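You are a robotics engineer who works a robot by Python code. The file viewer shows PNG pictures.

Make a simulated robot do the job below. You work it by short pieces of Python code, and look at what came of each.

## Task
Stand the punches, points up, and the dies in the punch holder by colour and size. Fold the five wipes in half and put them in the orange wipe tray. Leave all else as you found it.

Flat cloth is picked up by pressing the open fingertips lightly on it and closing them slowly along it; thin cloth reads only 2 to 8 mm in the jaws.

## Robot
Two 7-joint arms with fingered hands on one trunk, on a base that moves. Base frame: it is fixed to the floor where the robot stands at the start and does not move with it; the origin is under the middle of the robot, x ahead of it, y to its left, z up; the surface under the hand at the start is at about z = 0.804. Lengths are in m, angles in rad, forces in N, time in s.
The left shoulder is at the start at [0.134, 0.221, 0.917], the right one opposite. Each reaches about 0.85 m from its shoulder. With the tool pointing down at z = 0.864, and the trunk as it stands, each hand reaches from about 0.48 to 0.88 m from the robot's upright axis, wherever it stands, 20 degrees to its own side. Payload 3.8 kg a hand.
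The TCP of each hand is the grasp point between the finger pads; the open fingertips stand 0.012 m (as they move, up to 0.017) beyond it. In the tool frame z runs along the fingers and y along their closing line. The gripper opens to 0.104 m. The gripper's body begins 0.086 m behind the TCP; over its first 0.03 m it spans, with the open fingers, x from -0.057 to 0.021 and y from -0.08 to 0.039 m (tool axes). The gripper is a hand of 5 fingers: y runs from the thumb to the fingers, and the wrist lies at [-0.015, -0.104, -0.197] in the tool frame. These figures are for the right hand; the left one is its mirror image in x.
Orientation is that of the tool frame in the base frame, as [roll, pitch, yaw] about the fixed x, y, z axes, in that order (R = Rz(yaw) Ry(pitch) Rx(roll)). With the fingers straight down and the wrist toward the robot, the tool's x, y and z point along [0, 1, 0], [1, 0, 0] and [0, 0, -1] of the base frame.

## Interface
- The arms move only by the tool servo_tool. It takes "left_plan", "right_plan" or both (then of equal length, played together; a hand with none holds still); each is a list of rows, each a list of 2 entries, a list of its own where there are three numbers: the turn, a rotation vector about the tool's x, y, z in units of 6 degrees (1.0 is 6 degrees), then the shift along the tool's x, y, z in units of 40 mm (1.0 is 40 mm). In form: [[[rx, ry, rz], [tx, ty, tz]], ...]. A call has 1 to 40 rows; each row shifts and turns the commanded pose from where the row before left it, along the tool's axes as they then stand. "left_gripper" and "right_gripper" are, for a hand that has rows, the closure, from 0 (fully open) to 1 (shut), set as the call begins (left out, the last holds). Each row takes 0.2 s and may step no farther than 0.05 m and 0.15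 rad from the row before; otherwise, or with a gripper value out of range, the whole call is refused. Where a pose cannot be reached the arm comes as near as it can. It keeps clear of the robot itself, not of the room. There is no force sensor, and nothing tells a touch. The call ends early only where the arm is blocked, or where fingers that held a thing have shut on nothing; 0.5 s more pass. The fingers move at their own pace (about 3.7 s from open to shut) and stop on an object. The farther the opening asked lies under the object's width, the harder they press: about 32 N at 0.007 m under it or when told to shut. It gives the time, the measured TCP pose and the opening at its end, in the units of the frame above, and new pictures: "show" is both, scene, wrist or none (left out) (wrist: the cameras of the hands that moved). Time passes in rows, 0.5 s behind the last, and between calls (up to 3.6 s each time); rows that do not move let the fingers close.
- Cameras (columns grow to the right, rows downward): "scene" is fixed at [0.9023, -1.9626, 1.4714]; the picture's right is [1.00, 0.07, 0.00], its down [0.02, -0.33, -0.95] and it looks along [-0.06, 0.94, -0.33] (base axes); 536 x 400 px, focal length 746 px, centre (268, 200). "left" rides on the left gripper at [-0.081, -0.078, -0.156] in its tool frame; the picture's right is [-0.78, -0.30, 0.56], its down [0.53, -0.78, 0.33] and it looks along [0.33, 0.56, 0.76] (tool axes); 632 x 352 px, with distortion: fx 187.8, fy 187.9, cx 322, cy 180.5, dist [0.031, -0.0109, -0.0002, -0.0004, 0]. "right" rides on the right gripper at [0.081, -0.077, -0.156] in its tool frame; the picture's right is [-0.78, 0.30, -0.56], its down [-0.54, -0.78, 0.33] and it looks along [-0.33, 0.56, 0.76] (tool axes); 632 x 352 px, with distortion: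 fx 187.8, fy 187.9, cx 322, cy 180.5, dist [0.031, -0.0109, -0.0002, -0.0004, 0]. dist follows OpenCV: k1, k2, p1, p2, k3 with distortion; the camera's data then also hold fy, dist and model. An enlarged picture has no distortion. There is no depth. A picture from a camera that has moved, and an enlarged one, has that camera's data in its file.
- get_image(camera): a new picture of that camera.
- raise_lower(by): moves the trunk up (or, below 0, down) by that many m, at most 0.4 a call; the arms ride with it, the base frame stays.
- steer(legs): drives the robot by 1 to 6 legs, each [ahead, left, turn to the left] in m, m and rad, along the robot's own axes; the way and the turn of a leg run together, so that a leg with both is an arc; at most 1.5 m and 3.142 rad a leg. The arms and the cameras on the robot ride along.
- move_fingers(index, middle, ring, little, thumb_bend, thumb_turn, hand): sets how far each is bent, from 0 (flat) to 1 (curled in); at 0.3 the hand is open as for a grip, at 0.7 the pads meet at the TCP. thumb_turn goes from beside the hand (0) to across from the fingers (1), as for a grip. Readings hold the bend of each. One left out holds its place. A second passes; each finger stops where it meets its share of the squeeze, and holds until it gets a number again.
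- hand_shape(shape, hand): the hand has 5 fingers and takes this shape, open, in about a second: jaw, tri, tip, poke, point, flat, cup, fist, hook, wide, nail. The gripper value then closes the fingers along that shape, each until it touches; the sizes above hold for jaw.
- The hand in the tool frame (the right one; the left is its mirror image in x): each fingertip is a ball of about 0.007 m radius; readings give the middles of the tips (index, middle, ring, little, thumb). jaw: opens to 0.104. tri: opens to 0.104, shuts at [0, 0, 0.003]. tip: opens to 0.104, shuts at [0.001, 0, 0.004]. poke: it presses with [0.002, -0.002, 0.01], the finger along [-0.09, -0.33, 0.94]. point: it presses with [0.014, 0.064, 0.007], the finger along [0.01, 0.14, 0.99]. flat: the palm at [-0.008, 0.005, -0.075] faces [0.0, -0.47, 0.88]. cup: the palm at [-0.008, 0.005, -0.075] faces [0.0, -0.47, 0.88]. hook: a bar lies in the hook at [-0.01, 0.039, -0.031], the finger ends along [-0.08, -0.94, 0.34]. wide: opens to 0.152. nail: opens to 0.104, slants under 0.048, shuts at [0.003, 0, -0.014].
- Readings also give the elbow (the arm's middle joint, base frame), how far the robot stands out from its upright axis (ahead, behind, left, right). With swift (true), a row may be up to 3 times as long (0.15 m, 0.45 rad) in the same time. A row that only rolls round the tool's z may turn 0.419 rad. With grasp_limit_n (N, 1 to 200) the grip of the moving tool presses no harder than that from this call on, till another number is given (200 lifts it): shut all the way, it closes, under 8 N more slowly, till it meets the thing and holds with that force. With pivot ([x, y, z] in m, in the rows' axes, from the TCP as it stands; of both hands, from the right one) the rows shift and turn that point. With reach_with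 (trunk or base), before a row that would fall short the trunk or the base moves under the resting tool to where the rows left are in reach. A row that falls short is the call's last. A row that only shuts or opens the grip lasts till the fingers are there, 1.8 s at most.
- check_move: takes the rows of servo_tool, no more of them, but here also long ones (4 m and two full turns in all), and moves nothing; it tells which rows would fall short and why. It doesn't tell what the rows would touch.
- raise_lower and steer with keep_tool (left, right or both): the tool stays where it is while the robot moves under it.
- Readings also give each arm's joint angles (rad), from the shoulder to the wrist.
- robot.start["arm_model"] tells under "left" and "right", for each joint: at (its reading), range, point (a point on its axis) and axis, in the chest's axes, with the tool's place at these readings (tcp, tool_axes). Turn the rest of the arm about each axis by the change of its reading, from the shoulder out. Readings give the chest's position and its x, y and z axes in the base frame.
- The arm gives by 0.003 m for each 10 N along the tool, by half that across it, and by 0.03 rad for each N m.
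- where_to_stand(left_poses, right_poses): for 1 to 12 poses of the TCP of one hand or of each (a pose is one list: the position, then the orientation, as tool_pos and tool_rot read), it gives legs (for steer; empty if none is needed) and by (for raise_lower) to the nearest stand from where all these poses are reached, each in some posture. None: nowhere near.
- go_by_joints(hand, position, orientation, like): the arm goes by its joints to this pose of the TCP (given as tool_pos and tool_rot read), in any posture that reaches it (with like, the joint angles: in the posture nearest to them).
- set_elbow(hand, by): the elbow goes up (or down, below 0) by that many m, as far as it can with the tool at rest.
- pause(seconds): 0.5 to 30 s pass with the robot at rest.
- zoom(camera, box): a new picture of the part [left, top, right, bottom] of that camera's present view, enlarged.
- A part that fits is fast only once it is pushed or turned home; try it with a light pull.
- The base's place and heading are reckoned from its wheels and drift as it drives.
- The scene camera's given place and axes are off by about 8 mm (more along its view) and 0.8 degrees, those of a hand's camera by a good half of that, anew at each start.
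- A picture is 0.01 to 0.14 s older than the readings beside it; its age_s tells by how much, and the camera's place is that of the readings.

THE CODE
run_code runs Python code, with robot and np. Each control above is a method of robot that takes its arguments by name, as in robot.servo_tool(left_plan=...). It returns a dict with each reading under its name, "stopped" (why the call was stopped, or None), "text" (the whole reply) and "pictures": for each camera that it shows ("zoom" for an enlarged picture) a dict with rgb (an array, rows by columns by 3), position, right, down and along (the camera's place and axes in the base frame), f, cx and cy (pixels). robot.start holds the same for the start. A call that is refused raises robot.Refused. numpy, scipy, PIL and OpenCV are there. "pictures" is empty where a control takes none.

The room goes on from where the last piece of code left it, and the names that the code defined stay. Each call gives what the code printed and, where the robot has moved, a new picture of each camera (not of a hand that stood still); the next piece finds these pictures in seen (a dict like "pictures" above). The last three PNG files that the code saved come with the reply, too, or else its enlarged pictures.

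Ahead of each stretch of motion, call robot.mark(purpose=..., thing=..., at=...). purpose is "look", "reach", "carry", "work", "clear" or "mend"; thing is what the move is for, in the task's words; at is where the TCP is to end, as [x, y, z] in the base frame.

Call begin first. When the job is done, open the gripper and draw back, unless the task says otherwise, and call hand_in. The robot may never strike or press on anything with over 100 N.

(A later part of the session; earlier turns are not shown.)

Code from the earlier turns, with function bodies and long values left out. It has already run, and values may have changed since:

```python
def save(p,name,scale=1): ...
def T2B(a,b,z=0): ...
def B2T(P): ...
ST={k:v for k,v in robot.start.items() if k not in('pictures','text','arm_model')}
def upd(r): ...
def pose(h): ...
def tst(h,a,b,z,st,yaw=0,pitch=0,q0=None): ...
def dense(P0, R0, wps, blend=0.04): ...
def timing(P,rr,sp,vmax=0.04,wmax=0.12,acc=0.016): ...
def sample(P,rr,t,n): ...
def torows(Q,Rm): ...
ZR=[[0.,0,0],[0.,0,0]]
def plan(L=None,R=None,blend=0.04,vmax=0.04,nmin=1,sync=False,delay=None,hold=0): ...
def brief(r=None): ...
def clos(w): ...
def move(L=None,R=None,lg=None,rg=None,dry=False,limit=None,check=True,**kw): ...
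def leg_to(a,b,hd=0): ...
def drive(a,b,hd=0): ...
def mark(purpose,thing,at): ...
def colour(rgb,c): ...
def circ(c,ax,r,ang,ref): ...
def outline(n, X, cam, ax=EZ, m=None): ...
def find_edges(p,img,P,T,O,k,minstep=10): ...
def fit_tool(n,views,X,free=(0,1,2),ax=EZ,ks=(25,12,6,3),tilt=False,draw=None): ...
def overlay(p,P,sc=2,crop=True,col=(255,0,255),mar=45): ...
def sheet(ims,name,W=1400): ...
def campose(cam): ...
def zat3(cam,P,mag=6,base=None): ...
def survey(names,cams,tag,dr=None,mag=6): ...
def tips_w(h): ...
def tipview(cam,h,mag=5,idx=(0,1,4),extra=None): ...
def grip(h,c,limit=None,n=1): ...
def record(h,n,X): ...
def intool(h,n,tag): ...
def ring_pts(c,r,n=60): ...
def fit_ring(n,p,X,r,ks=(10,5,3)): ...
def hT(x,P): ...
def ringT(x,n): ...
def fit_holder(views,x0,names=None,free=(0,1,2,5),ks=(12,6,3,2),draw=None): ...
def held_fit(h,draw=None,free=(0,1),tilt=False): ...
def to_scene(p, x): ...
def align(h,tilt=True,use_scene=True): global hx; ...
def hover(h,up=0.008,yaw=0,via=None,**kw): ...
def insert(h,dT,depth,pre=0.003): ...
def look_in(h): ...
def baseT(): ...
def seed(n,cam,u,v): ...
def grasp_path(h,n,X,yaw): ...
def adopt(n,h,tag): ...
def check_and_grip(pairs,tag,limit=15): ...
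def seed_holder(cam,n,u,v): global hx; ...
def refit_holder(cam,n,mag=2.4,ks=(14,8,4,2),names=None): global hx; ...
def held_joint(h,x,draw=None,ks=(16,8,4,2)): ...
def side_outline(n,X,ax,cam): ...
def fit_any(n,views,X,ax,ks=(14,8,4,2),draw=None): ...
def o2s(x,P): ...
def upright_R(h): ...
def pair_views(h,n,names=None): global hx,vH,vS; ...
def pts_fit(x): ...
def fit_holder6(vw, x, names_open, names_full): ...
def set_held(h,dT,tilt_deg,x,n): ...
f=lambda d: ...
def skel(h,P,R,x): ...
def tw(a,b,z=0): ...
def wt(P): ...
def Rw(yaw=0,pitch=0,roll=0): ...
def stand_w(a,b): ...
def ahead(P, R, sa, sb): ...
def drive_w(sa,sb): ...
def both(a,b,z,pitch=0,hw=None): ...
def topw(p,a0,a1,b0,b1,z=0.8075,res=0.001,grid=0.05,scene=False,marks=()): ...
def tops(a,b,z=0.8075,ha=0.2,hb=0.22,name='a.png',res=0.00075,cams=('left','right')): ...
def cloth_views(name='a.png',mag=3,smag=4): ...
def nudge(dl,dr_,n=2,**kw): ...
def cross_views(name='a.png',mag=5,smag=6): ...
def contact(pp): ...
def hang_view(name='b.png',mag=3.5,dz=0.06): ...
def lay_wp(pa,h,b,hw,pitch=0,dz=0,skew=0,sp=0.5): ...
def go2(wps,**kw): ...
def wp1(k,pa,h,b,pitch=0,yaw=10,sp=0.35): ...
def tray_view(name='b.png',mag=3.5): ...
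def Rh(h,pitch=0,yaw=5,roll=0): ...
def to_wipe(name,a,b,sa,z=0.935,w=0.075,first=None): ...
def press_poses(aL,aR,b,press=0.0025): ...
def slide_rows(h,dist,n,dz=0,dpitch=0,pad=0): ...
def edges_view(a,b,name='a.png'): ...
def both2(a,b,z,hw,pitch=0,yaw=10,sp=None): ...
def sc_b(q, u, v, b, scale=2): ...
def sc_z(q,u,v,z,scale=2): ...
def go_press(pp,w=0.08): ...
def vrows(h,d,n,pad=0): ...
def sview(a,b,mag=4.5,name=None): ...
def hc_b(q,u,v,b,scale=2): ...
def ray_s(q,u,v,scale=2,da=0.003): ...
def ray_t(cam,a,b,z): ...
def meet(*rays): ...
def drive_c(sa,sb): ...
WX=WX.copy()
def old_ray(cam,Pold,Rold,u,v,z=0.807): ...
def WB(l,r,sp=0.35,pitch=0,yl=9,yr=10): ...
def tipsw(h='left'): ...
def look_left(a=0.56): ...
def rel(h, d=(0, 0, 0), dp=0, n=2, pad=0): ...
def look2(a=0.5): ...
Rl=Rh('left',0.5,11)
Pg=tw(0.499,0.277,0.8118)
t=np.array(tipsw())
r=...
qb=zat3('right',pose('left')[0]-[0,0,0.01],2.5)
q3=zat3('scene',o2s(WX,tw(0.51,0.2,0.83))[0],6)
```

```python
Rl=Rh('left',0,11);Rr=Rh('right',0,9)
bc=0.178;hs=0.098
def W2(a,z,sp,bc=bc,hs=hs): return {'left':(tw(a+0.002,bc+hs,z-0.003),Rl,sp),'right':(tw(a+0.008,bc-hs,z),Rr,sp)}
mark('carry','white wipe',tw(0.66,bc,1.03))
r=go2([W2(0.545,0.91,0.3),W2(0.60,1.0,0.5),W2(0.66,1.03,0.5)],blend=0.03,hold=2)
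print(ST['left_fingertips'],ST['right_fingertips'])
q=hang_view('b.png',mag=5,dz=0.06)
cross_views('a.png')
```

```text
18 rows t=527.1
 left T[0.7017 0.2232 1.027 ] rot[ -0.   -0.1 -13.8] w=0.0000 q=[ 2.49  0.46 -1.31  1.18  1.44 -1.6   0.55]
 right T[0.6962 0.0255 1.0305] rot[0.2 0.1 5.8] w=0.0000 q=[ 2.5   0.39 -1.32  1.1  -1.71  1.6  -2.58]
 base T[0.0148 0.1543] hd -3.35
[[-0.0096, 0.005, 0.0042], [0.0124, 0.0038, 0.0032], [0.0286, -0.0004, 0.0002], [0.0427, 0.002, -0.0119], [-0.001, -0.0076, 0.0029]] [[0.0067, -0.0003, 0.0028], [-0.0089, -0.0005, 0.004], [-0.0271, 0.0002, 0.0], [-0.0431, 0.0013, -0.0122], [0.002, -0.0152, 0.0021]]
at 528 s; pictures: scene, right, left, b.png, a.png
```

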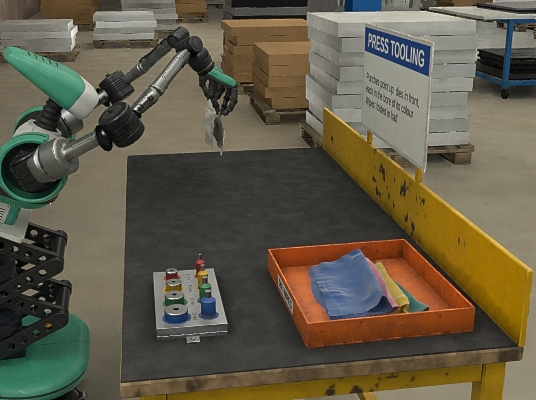

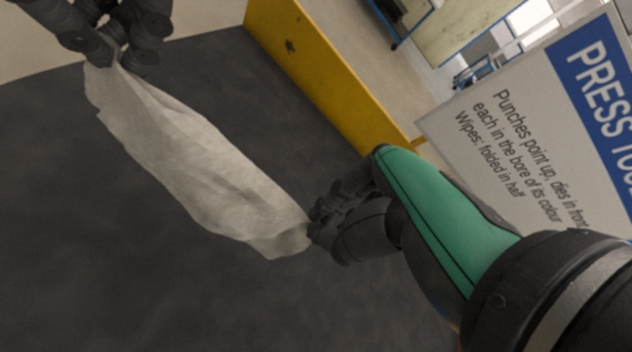

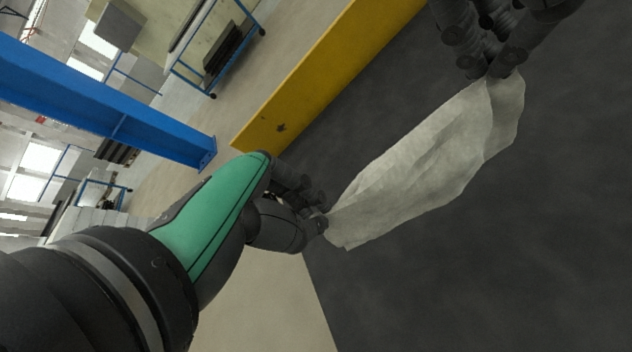

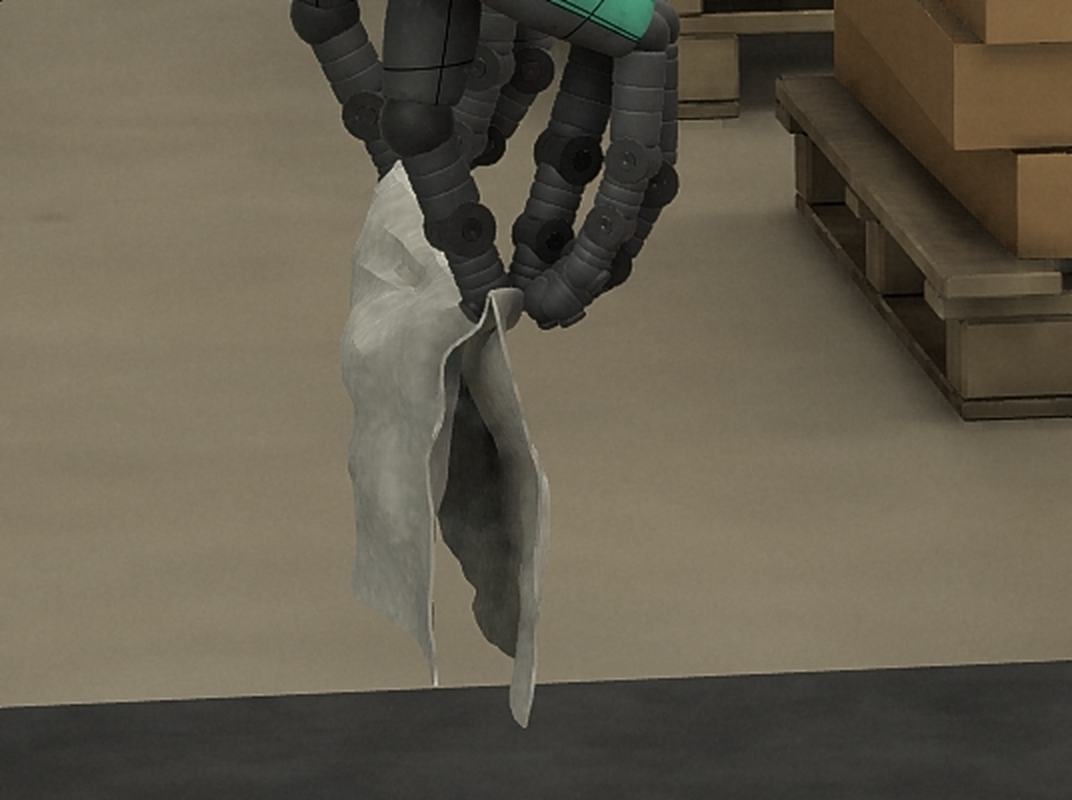

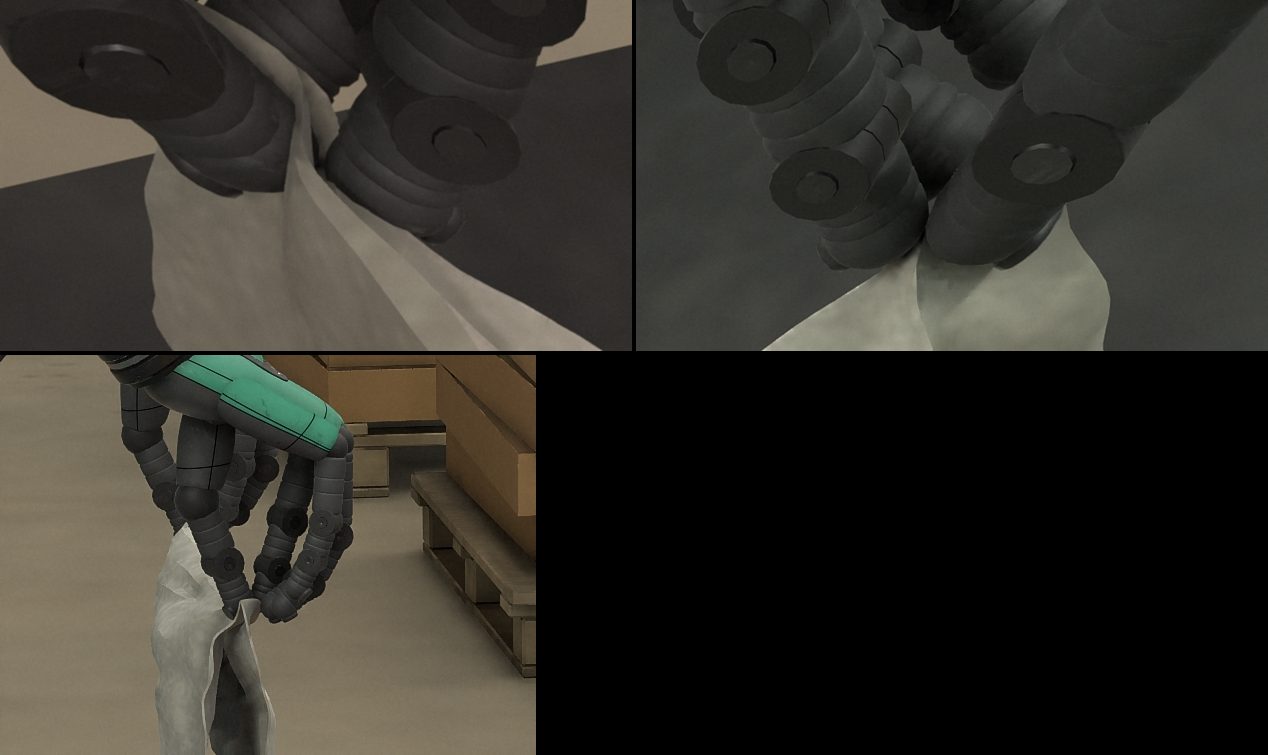

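```python
x,y,_=ST['robot x, y, heading'];print(wt(np.array([x,y,0])))
q_far=q
mark('carry','white wipe',tw(0.755,-0.782,1.03))
r=drive_c(0.08,-0.79)
brief(r)
x,y,_=ST['robot x, y, heading'];print(wt(np.array([x,y,0])),wt(pose('left')[0]),wt(pose('right')[0]))
print(ST['left_fingertips'],ST['right_fingertips'])
tops(0.82,-0.786,z=0.855,ha=0.2,hb=0.24,res=0.0006,name='a.png')
q=hang_view('b.png',mag=3,dz=0.09)
```

```text
[-0.0199  0.1714  0.    ]
t=532.9
 left T[ 0.7403 -0.7488  1.0274] rot[ -0.   -0.1 -14.9] w=0.0000 q=[ 2.49  0.46 -1.31  1.18  1.44 -1.6   0.55]
 right T[ 0.7306 -0.9462  1.0306] rot[0.2 0.1 4.7] w=0.0000 q=[ 2.5   0.39 -1.32  1.1  -1.71  1.6  -2.58]
 base T[ 0.0547 -0.8004] hd -4.61
t=532.9
 left T[ 0.7403 -0.7488  1.0274] rot[ -0.   -0.1 -14.9] w=0.0000 q=[ 2.49  0.46 -1.31  1.18  1.44 -1.6   0.55]
 right T[ 0.7306 -0.9462  1.0306] rot[0.2 0.1 4.7] w=0.0000 q=[ 2.5   0.39 -1.32  1.1  -1.71  1.6  -2.58]
 base T[ 0.0547 -0.8004] hd -4.61
[ 0.0714 -0.7798  0.    ] [ 0.7532 -0.6914  1.0274] [ 0.7542 -0.889   1.0306]
[[-0.0096, 0.005, 0.0042], [0.0124, 0.0038, 0.0032], [0.0286, -0.0004, 0.0002], [0.0427, 0.002, -0.0119], [-0.001, -0.0076, 0.0029]] [[0.0067, -0.0003, 0.0028], [-0.0089, -0.0005, 0.004], [-0.0271, 0.0002, 0.0], [-0.0431, 0.0013, -0.0122], [0.002, -0.0152, 0.0021]]
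at 534 s; pictures: scene, right, left, a.png, b.png
```

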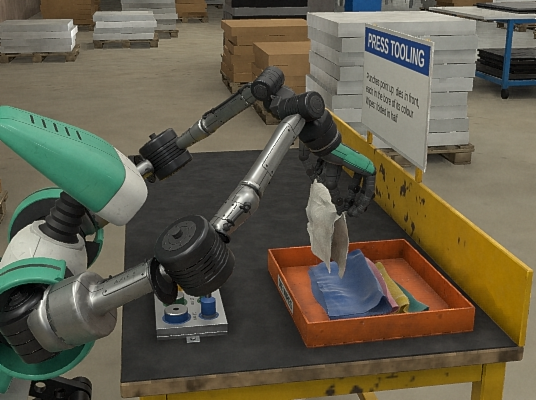

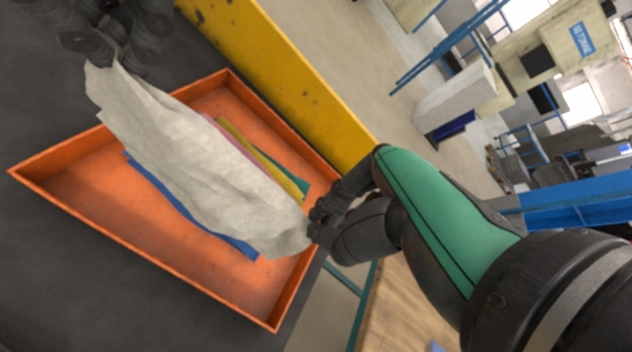

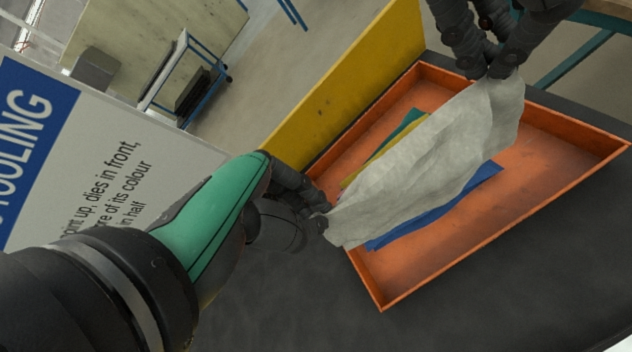

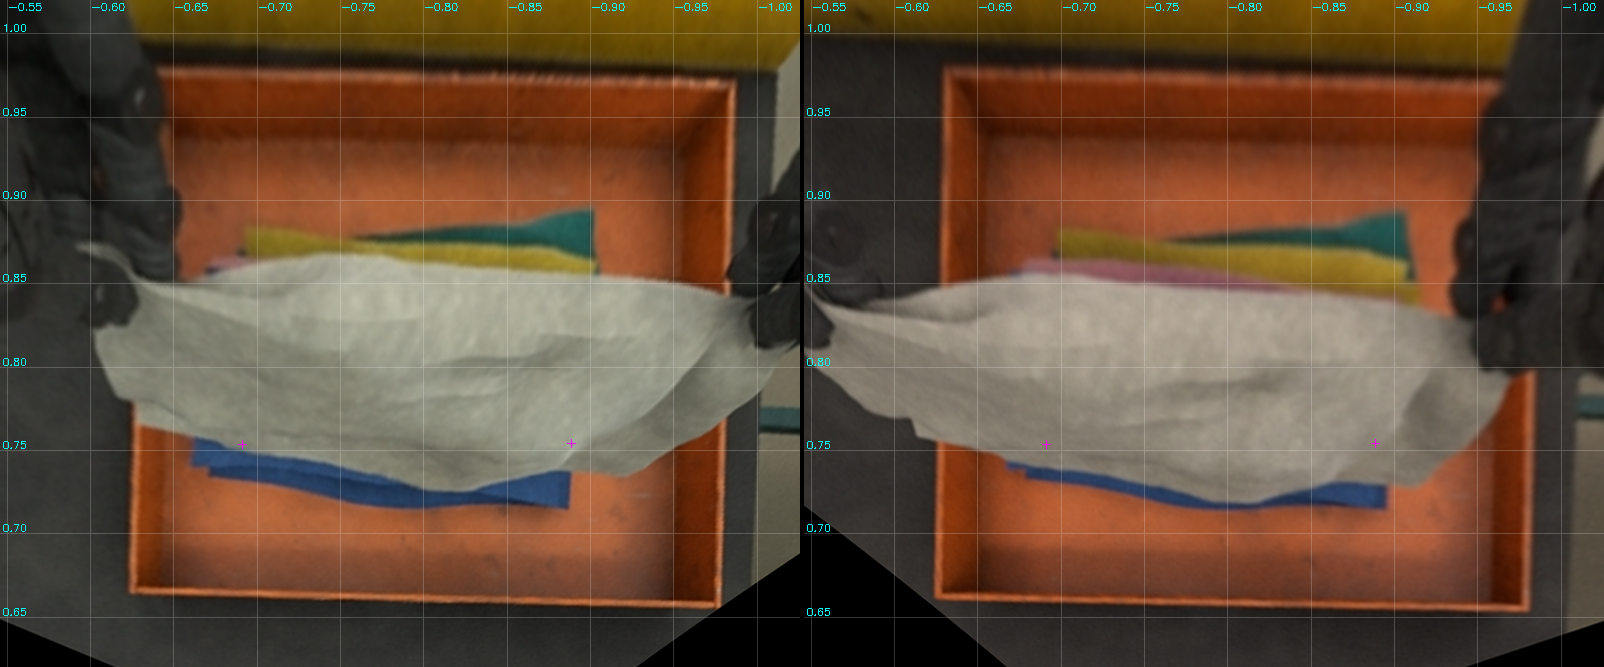

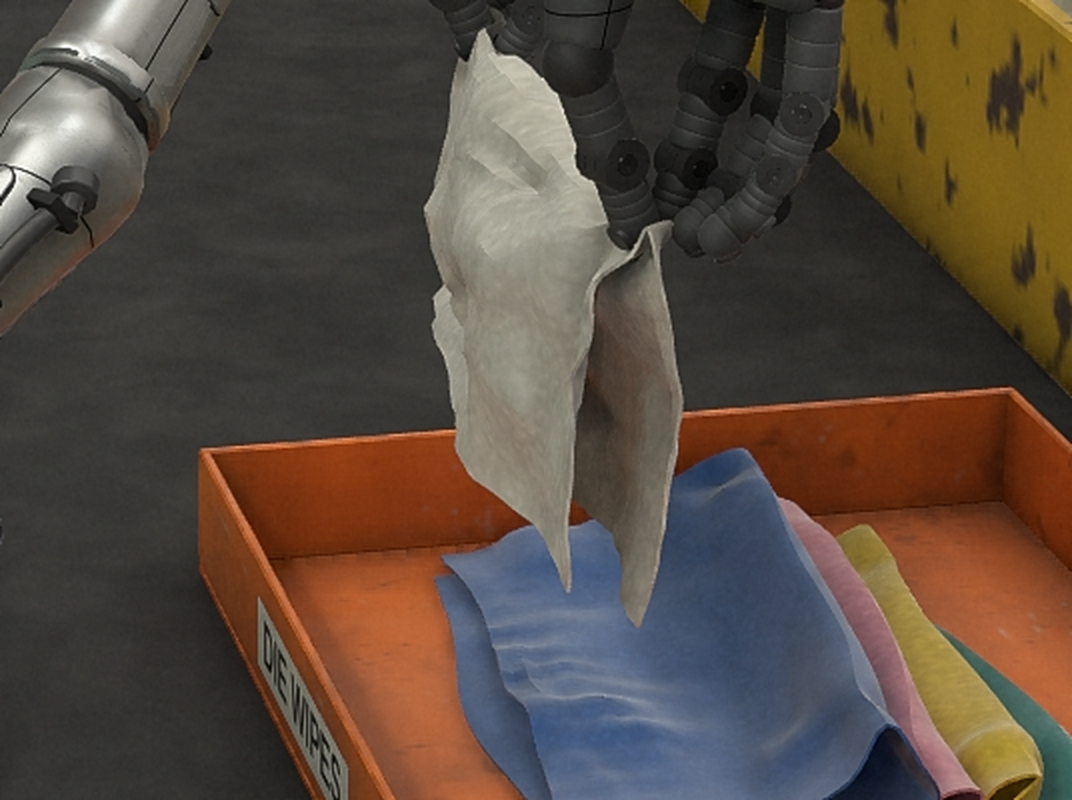

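```python
from scipy.optimize import least_squares
obs=[tw(*p,0.855) for p in[(0.6625,-0.6235),(0.6545,-0.980),(0.980,-0.630),(0.973,-0.987)]]
exp=np.array([(0.676,-0.606),(0.676,-0.964),(0.995,-0.606),(0.995,-0.964)])
def res_(p):
    x=np.array([p[0],p[1],0,0,0,p[2]]);return np.concatenate([B2T(o2s(x,P)[0])[:2]-e for P,e in zip(obs,exp)])
s=least_squares(res_,[WX[0],WX[1],WX[5]]);print(s.x,np.round(s.fun*1000,1))
WX=np.array([s.x[0],s.x[1],0,0,0,s.x[2]])
PLb,PRb=wt(pose('left')[0]),wt(pose('right')[0]);print(PLb,PRb)
x,y,_=ST['robot x, y, heading'];print('base',wt(np.array([x,y,0])))
print('pinch L',sc_b(q,483,40,PLb[1]),'pinch R',sc_b(q,655,215,PRb[1]))
for nm,(u,v),bs in [('near R',(568,592),(-0.88,-0.90,-0.92)),('far R',(640,628),(-0.88,-0.90,-0.92)),('near kink',(458,455),(-0.76,-0.79,-0.82)),('near L',(433,330),(-0.64,-0.66,-0.68,-0.7)),('near L top',(433,293),(-0.64,-0.66,-0.68))]:
    print(nm,[sc_b(q,u,v,b).tolist() for b in bs])
q2=zat3('scene',o2s(WX,(pose('left')[0]+pose('right')[0])/2-[0,0,0.075])[0],3.3);save(q2,'a.png',2.5)
cl=zat3('left',(pose('left')[0]+pose('right')[0])/2-[0,0,0.06],2.0);save(cl,'b.png',2)
cr=zat3('right',(pose('left')[0]+pose('right')[0])/2-[0,0,0.06],1.8);save(cr,'c.png',2)
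```

```text
[-0.0202 -0.0613 -0.075 ] [ 0.7 -0.7  0.2  0.7 -0.7 -0.5 -0.2  0.4]
[ 0.7688 -0.6726  1.0274] [ 0.774  -0.8702  1.0306]
base [ 0.089  -0.7755  0.    ]
pinch L [ 0.762 -0.673  1.027] pinch R [ 0.77 -0.87  1.03]
near R [[0.743, -0.88, 0.91], [0.738, -0.9, 0.919], [0.732, -0.92, 0.928]]
far R [[0.767, -0.88, 0.896], [0.761, -0.9, 0.905], [0.755, -0.92, 0.915]]
near kink [[0.735, -0.76, 0.909], [0.728, -0.79, 0.921], [0.721, -0.82, 0.934]]
near L [[0.753, -0.64, 0.908], [0.749, -0.66, 0.916], [0.744, -0.68, 0.924], [0.74, -0.7, 0.931]]
near L top [[0.753, -0.64, 0.923], [0.748, -0.66, 0.93], [0.744, -0.68, 0.937]]
at 534 s; pictures: a.png, b.png, c.png
```

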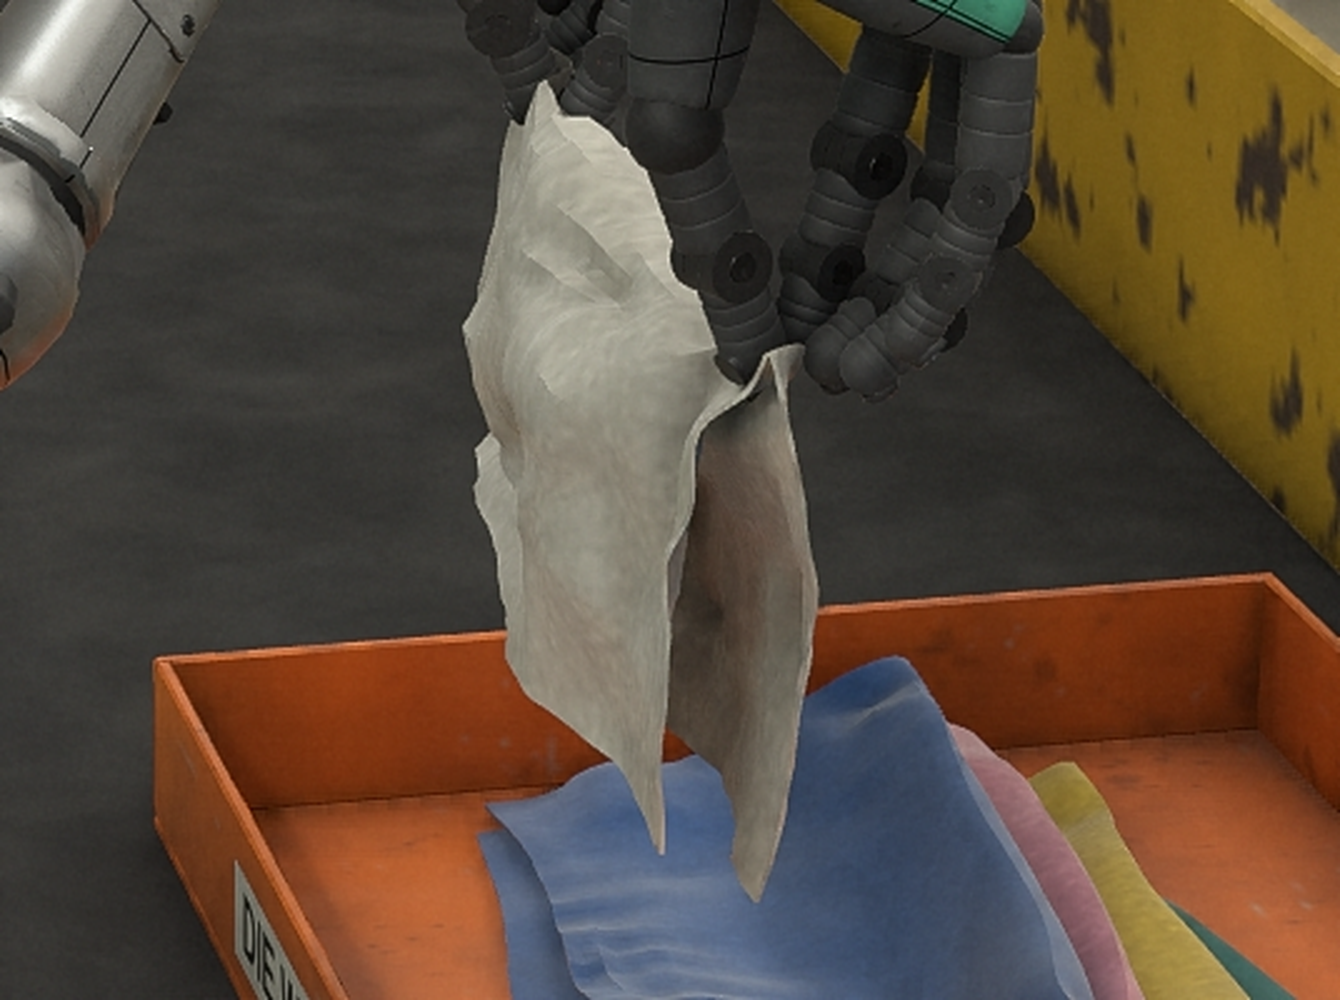

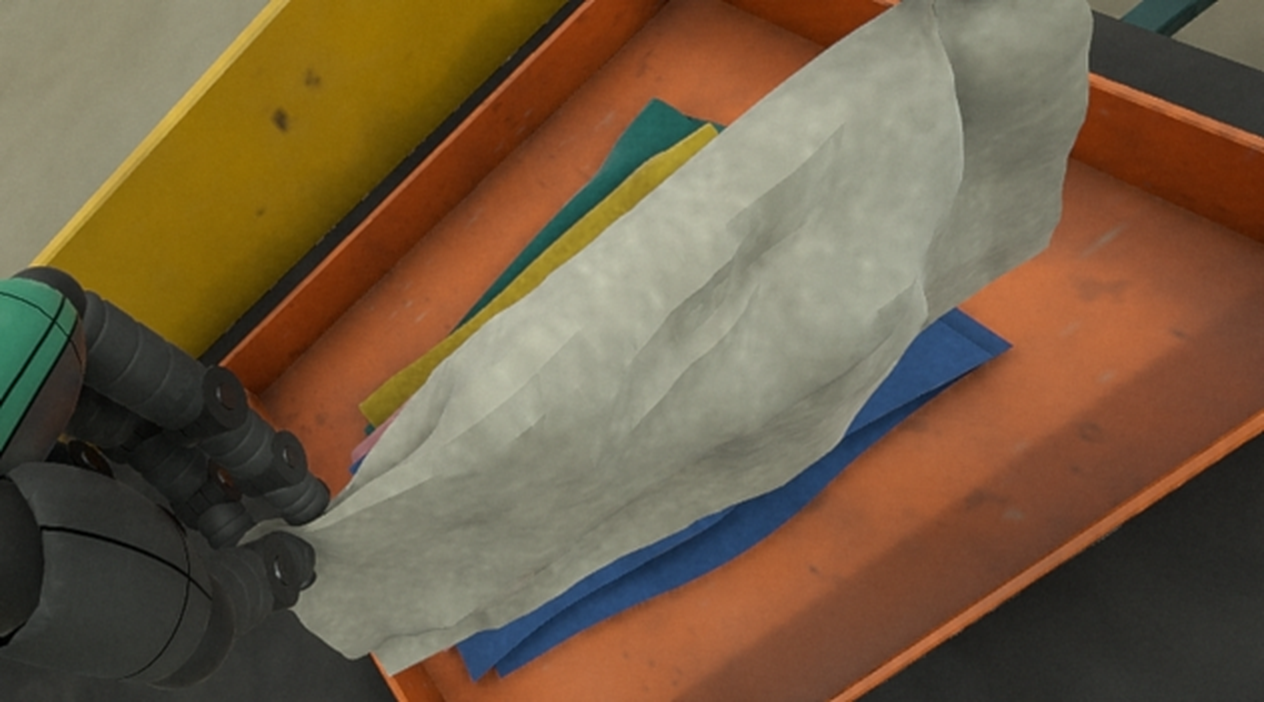

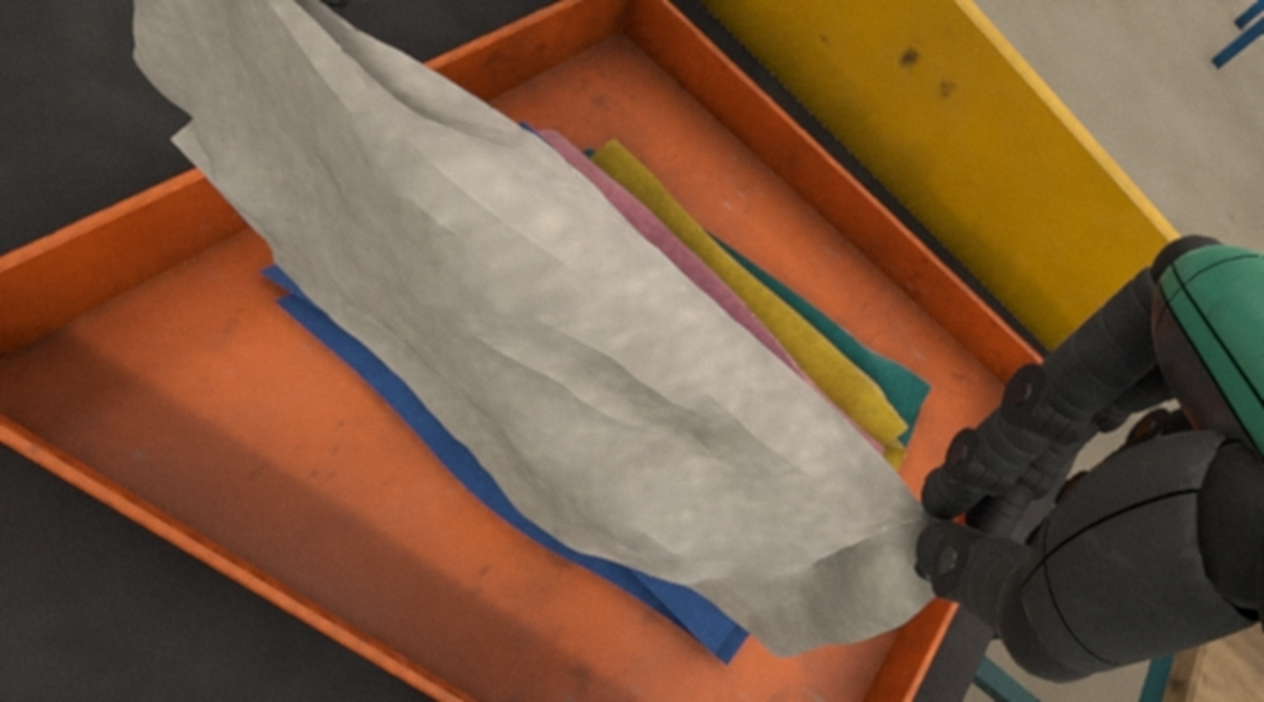

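```python
def ray(c,u,v,scale=2,scene=False):
    d=np.array(c['along'])+np.array(c['right'])*(u/scale-c['cx'])/c['f']+np.array(c['down'])*(v/scale-c['cy'])/c['f']
    C=np.array(c['position']);E=C+d
    if scene: C,E=B2T(C),B2T(E)
    else: C,E=wt(C),wt(E)
    d=E-C;return C,d/np.linalg.norm(d)
def tri_(rs):
    A=sum(np.eye(3)-np.outer(d,d) for C,d in rs);b=sum((np.eye(3)-np.outer(d,d))@C for C,d in rs)
    P=np.linalg.solve(A,b);return P.round(4),[round(float(np.linalg.norm(np.cross(P-C,d)))*1000,1) for C,d in rs]
print('near L',tri_([ray(cl,392,676),ray(cr,172,138),ray(q2,491,433,2.5,True)]),tri_([ray(cl,392,676),ray(cr,172,138),ray(q2,475,490,2.5,True)]))
print('near R',tri_([ray(cl,1045,250),ray(q2,661,854,2.5,True)]),tri_([ray(cr,790,657),ray(q2,661,854,2.5,True)]))
# far flap's lower edge, on planes of b, in the picture taken before the drive
WXold=np.array([-0.0055,-0.0456,0,0,0,-0.0539])
for nm,(u,v),bs in [('pinchL',(400,165),(0.27,0.29,0.31)),('pinchR',(505,290),(0.08,0.10)),('nearR',(435,685),(0.05,0.07)),('farR',(527,727),(0.05,0.07)),('near kink',(355,595),(0.17,0.2,0.25)),('far a',(515,655),(0.12,0.15)),('far b',(475,610),(0.17,0.2)),('far c',(440,520),(0.25,0.28,0.3))]:
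    print(nm,[sc_b(q_far,u,v,b).tolist() for b in bs])
```

```text
near L (array([ 0.7565, -0.638 ,  0.9242]), [0.4, 1.3, 1.1]) (array([ 0.7592, -0.6291,  0.9063]), [3.5, 1.7, 3.7])
near R (array([ 0.7421, -0.8763,  0.9078]), [1.9, 1.9]) (array([ 0.7413, -0.8825,  0.9109]), [1.1, 1.1])
pinchL [[0.632, 0.27, 1.028], [0.634, 0.29, 1.024], [0.635, 0.31, 1.021]]
pinchR [[0.645, 0.08, 1.025], [0.647, 0.1, 1.021]]
nearR [[0.618, 0.05, 0.912], [0.62, 0.07, 0.906]]
farR [[0.646, 0.05, 0.897], [0.648, 0.07, 0.892]]
near kink [[0.605, 0.17, 0.911], [0.607, 0.2, 0.903], [0.612, 0.25, 0.891]]
far a [[0.65, 0.12, 0.902], [0.653, 0.15, 0.894]]
far b [[0.643, 0.17, 0.904], [0.646, 0.2, 0.897]]
far c [[0.64, 0.25, 0.915], [0.643, 0.28, 0.908], [0.645, 0.3, 0.903]]
at 534 s; pictures: none, as the robot has not moved
```

```python
bL,bR=-0.684,-0.882
k=dict(yl=11,yr=9)
mark('carry','white wipe',tw(0.768,-0.783,0.918))
r=go2([WB((0.742,0.160),(0.742,0.171),0.45,**k),WB((0.718,0.118),(0.718,0.129),0.3,**k),WB((0.738,0.108),(0.738,0.119),0.2,**k),WB((0.765,0.099),(0.765,0.110),0.2,**k)],blend=0.006)
print(ST['left_fingertips'][4],ST['right_fingertips'][4])
tops(0.77,-0.786,z=0.81,ha=0.13,hb=0.2,res=0.0005,name='a.png')
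q=zat3('scene',T2B(0.77,-0.80,0.855),3.5);save(q,'b.png',2.5)
```

```text
15 rows t=537.1
 left T[ 0.7403 -0.7608  0.9087] rot[ -0.1  -0.1 -15.4] w=0.0000 q=[ 2.29  0.61 -1.36  1.5   1.33 -1.44  0.71]
 right T[ 0.7313 -0.9583  0.9237] rot[ 0.  -0.1  4.7] w=0.0000 q=[ 2.32  0.58 -1.37  1.44 -1.8   1.46 -2.44]
 base T[ 0.0548 -0.8005] hd -4.61
[-0.001, -0.0076, 0.0029] [0.002, -0.0152, 0.0021]
at 537 s; pictures: scene, right, left, a.png, b.png
```

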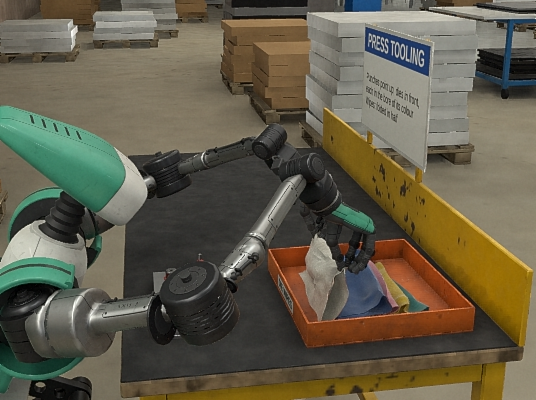

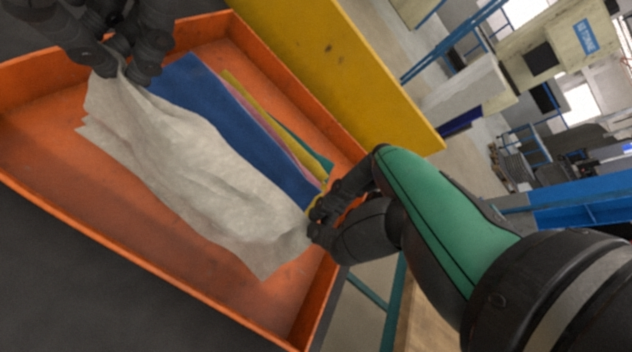

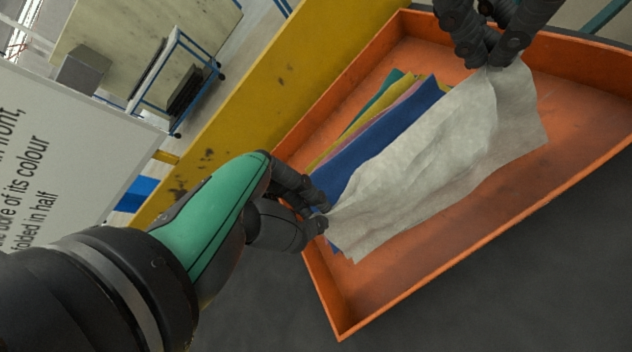

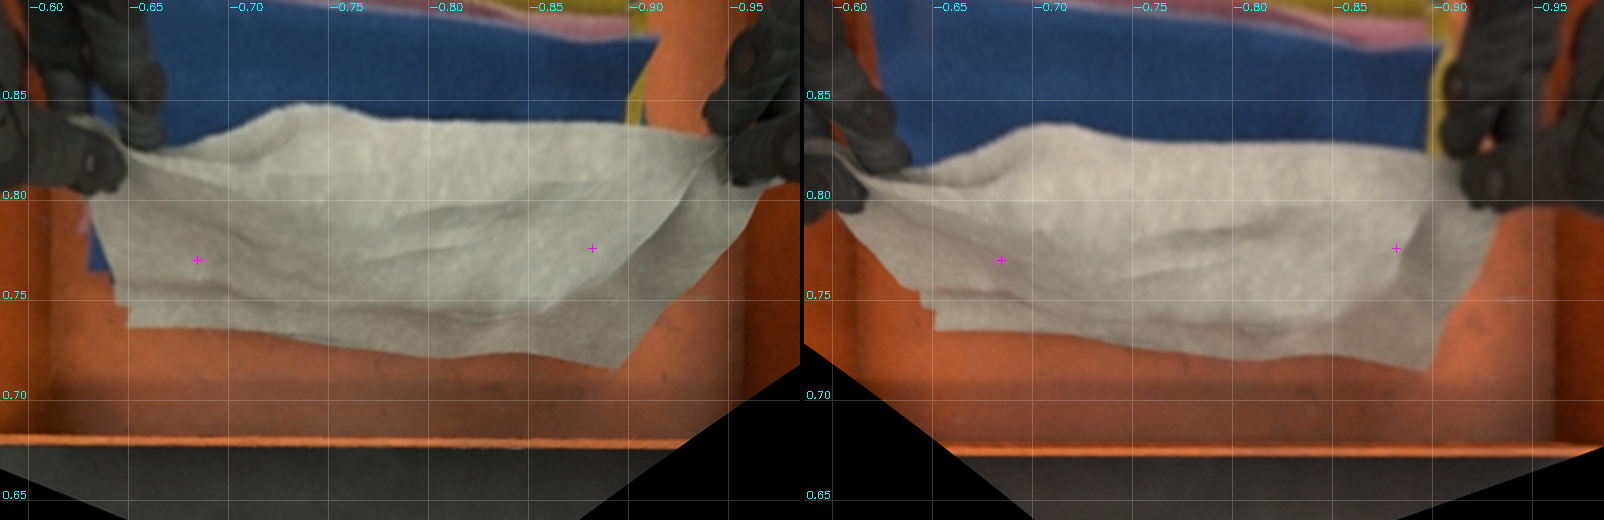

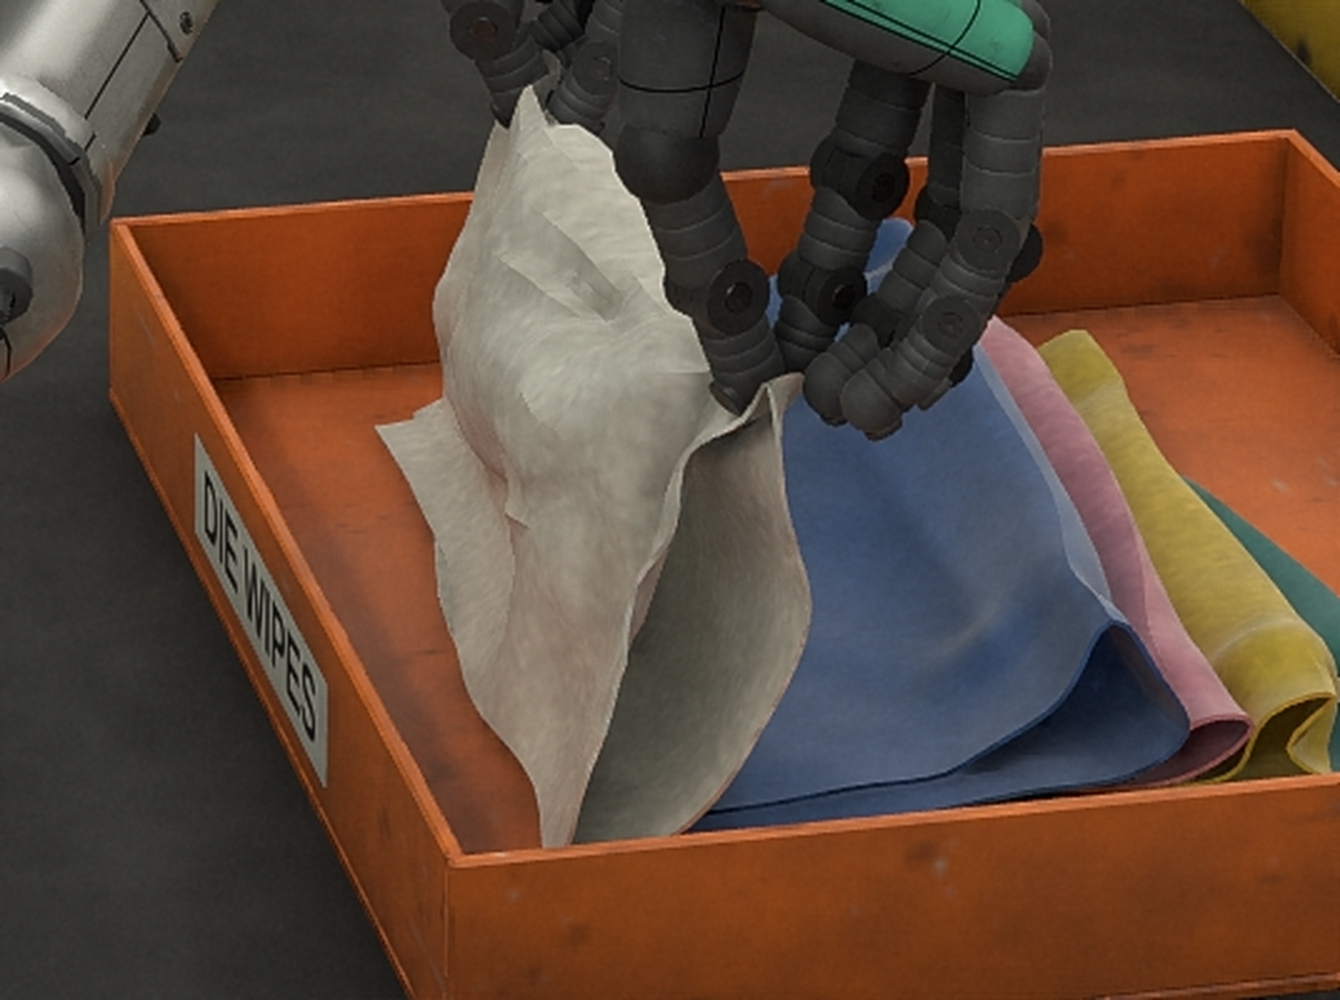

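```python
mark('work','white wipe',tw(0.832,-0.783,0.868))
r=go2([WB((0.791,0.087),(0.790,0.096),0.2,**k),WB((0.812,0.072),(0.811,0.077),0.2,**k),WB((0.828,0.056),(0.826,0.055),0.2,**k)],blend=0.006)
print(ST['left_fingertips'][4],ST['right_fingertips'][4])
tops(0.79,-0.786,z=0.81,ha=0.13,hb=0.2,res=0.0005,name='a.png')
q=zat3('scene',T2B(0.80,-0.80,0.845),3.5);save(q,'b.png',2.5)
```

```text
11 rows t=540.3
 left T[ 0.802  -0.7642  0.8663] rot[ -0.   -0.1 -15.1] w=0.0000 q=[ 2.22  0.49 -1.41  1.25  1.29 -1.31  0.6 ]
 right T[ 0.7916 -0.9621  0.8695] rot[-0.   0.   4.7] w=0.0000 q=[ 2.22  0.47 -1.42  1.22 -1.85  1.32 -2.54]
 base T[ 0.0548 -0.8005] hd -4.61
[-0.001, -0.0076, 0.0029] [0.002, -0.0152, 0.0021]
at 540 s; pictures: scene, right, left, a.png, b.png
```

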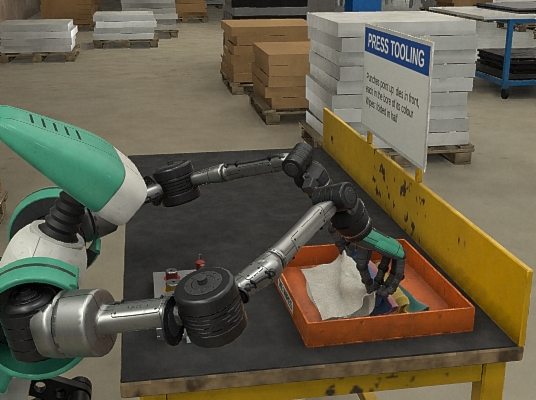

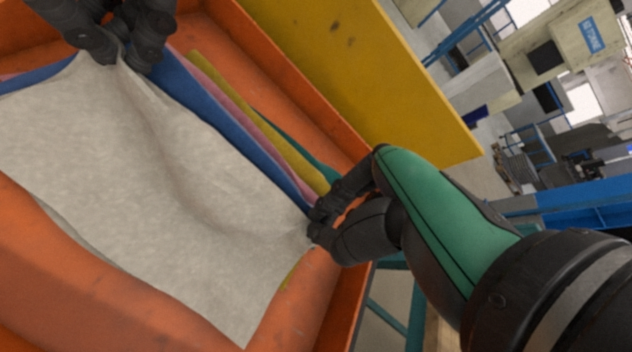

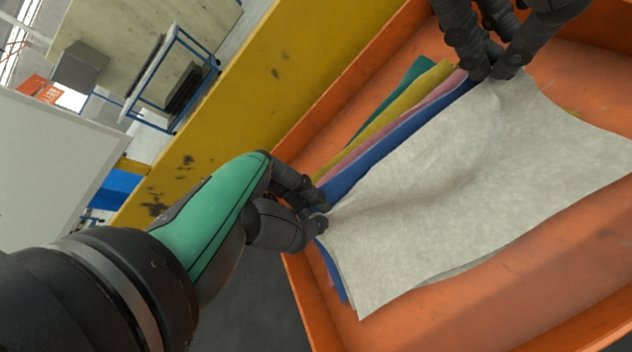

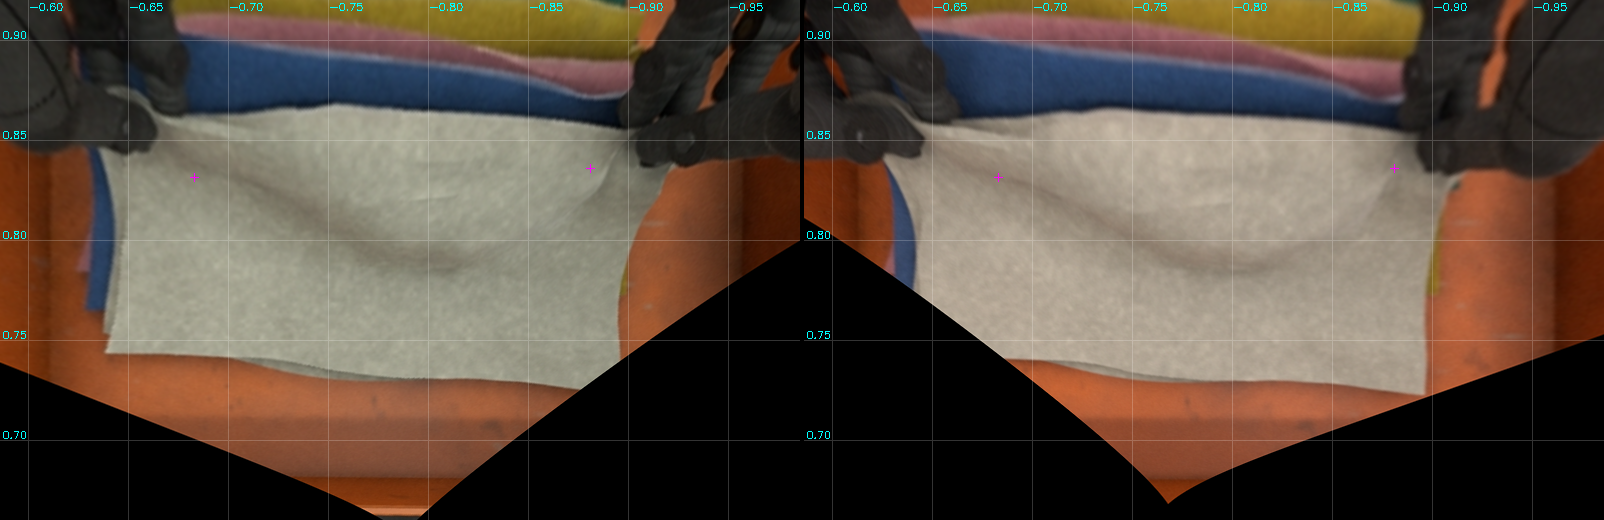

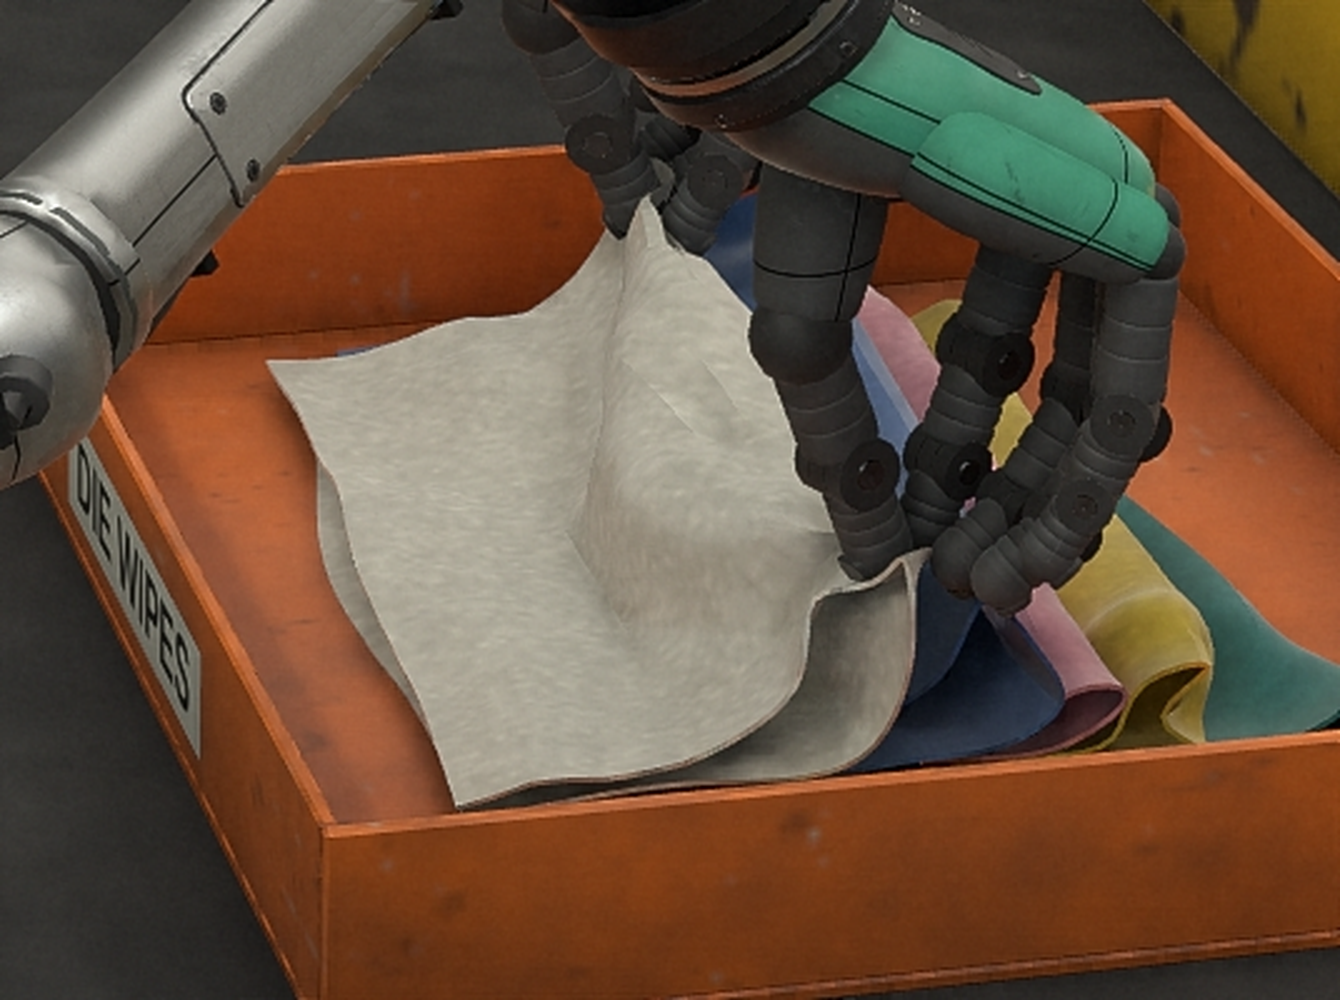

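```python
mark('work','white wipe',tw(0.848,-0.783,0.866))
r=go2([WB((0.845,0.054),(0.842,0.052),0.15,**k)])
mark('clear','white wipe',tw(0.86,-0.783,0.95))
r=go2([WB((0.861,0.060),(0.858,0.057),0.08,**k)],lg=clos(0.045),rg=clos(0.045),limit=200,delay={'left':3,'right':3},hold=2)
print(ST['left_gripper_width'],ST['right_gripper_width'])
tops(0.81,-0.786,z=0.82,ha=0.13,hb=0.2,res=0.0005,name='a.png')
q=zat3('scene',T2B(0.82,-0.80,0.845),3.5);save(q,'b.png',2.5)
```

```text
4 rows t=542.0
 left T[ 0.819  -0.7663  0.8642] rot[ -0.   -0.1 -15.4] w=0.0000 q=[ 2.21  0.44 -1.4   1.15  1.29 -1.29  0.54]
 right T[ 0.8079 -0.9643  0.8663] rot[-0.   0.   4.7] w=0.0000 q=[ 2.22  0.43 -1.42  1.12 -1.85  1.29 -2.59]
 base T[ 0.0548 -0.8005] hd -4.61
11 rows t=545.4
 left T[ 0.8356 -0.767   0.8698] rot[ -0.    0.5 -15.5] w=0.0439 q=[ 2.21  0.37 -1.39  1.    1.31 -1.29  0.46]
 right T[ 0.8229 -0.9646  0.8719] rot[ 0.  -0.1  4.7] w=0.0450 q=[ 2.22  0.36 -1.41  0.99 -1.84  1.28 -2.66]
 base T[ 0.0548 -0.8005] hd -4.61
0.0439 0.045
at 545 s; pictures: scene, right, left, a.png, b.png
```

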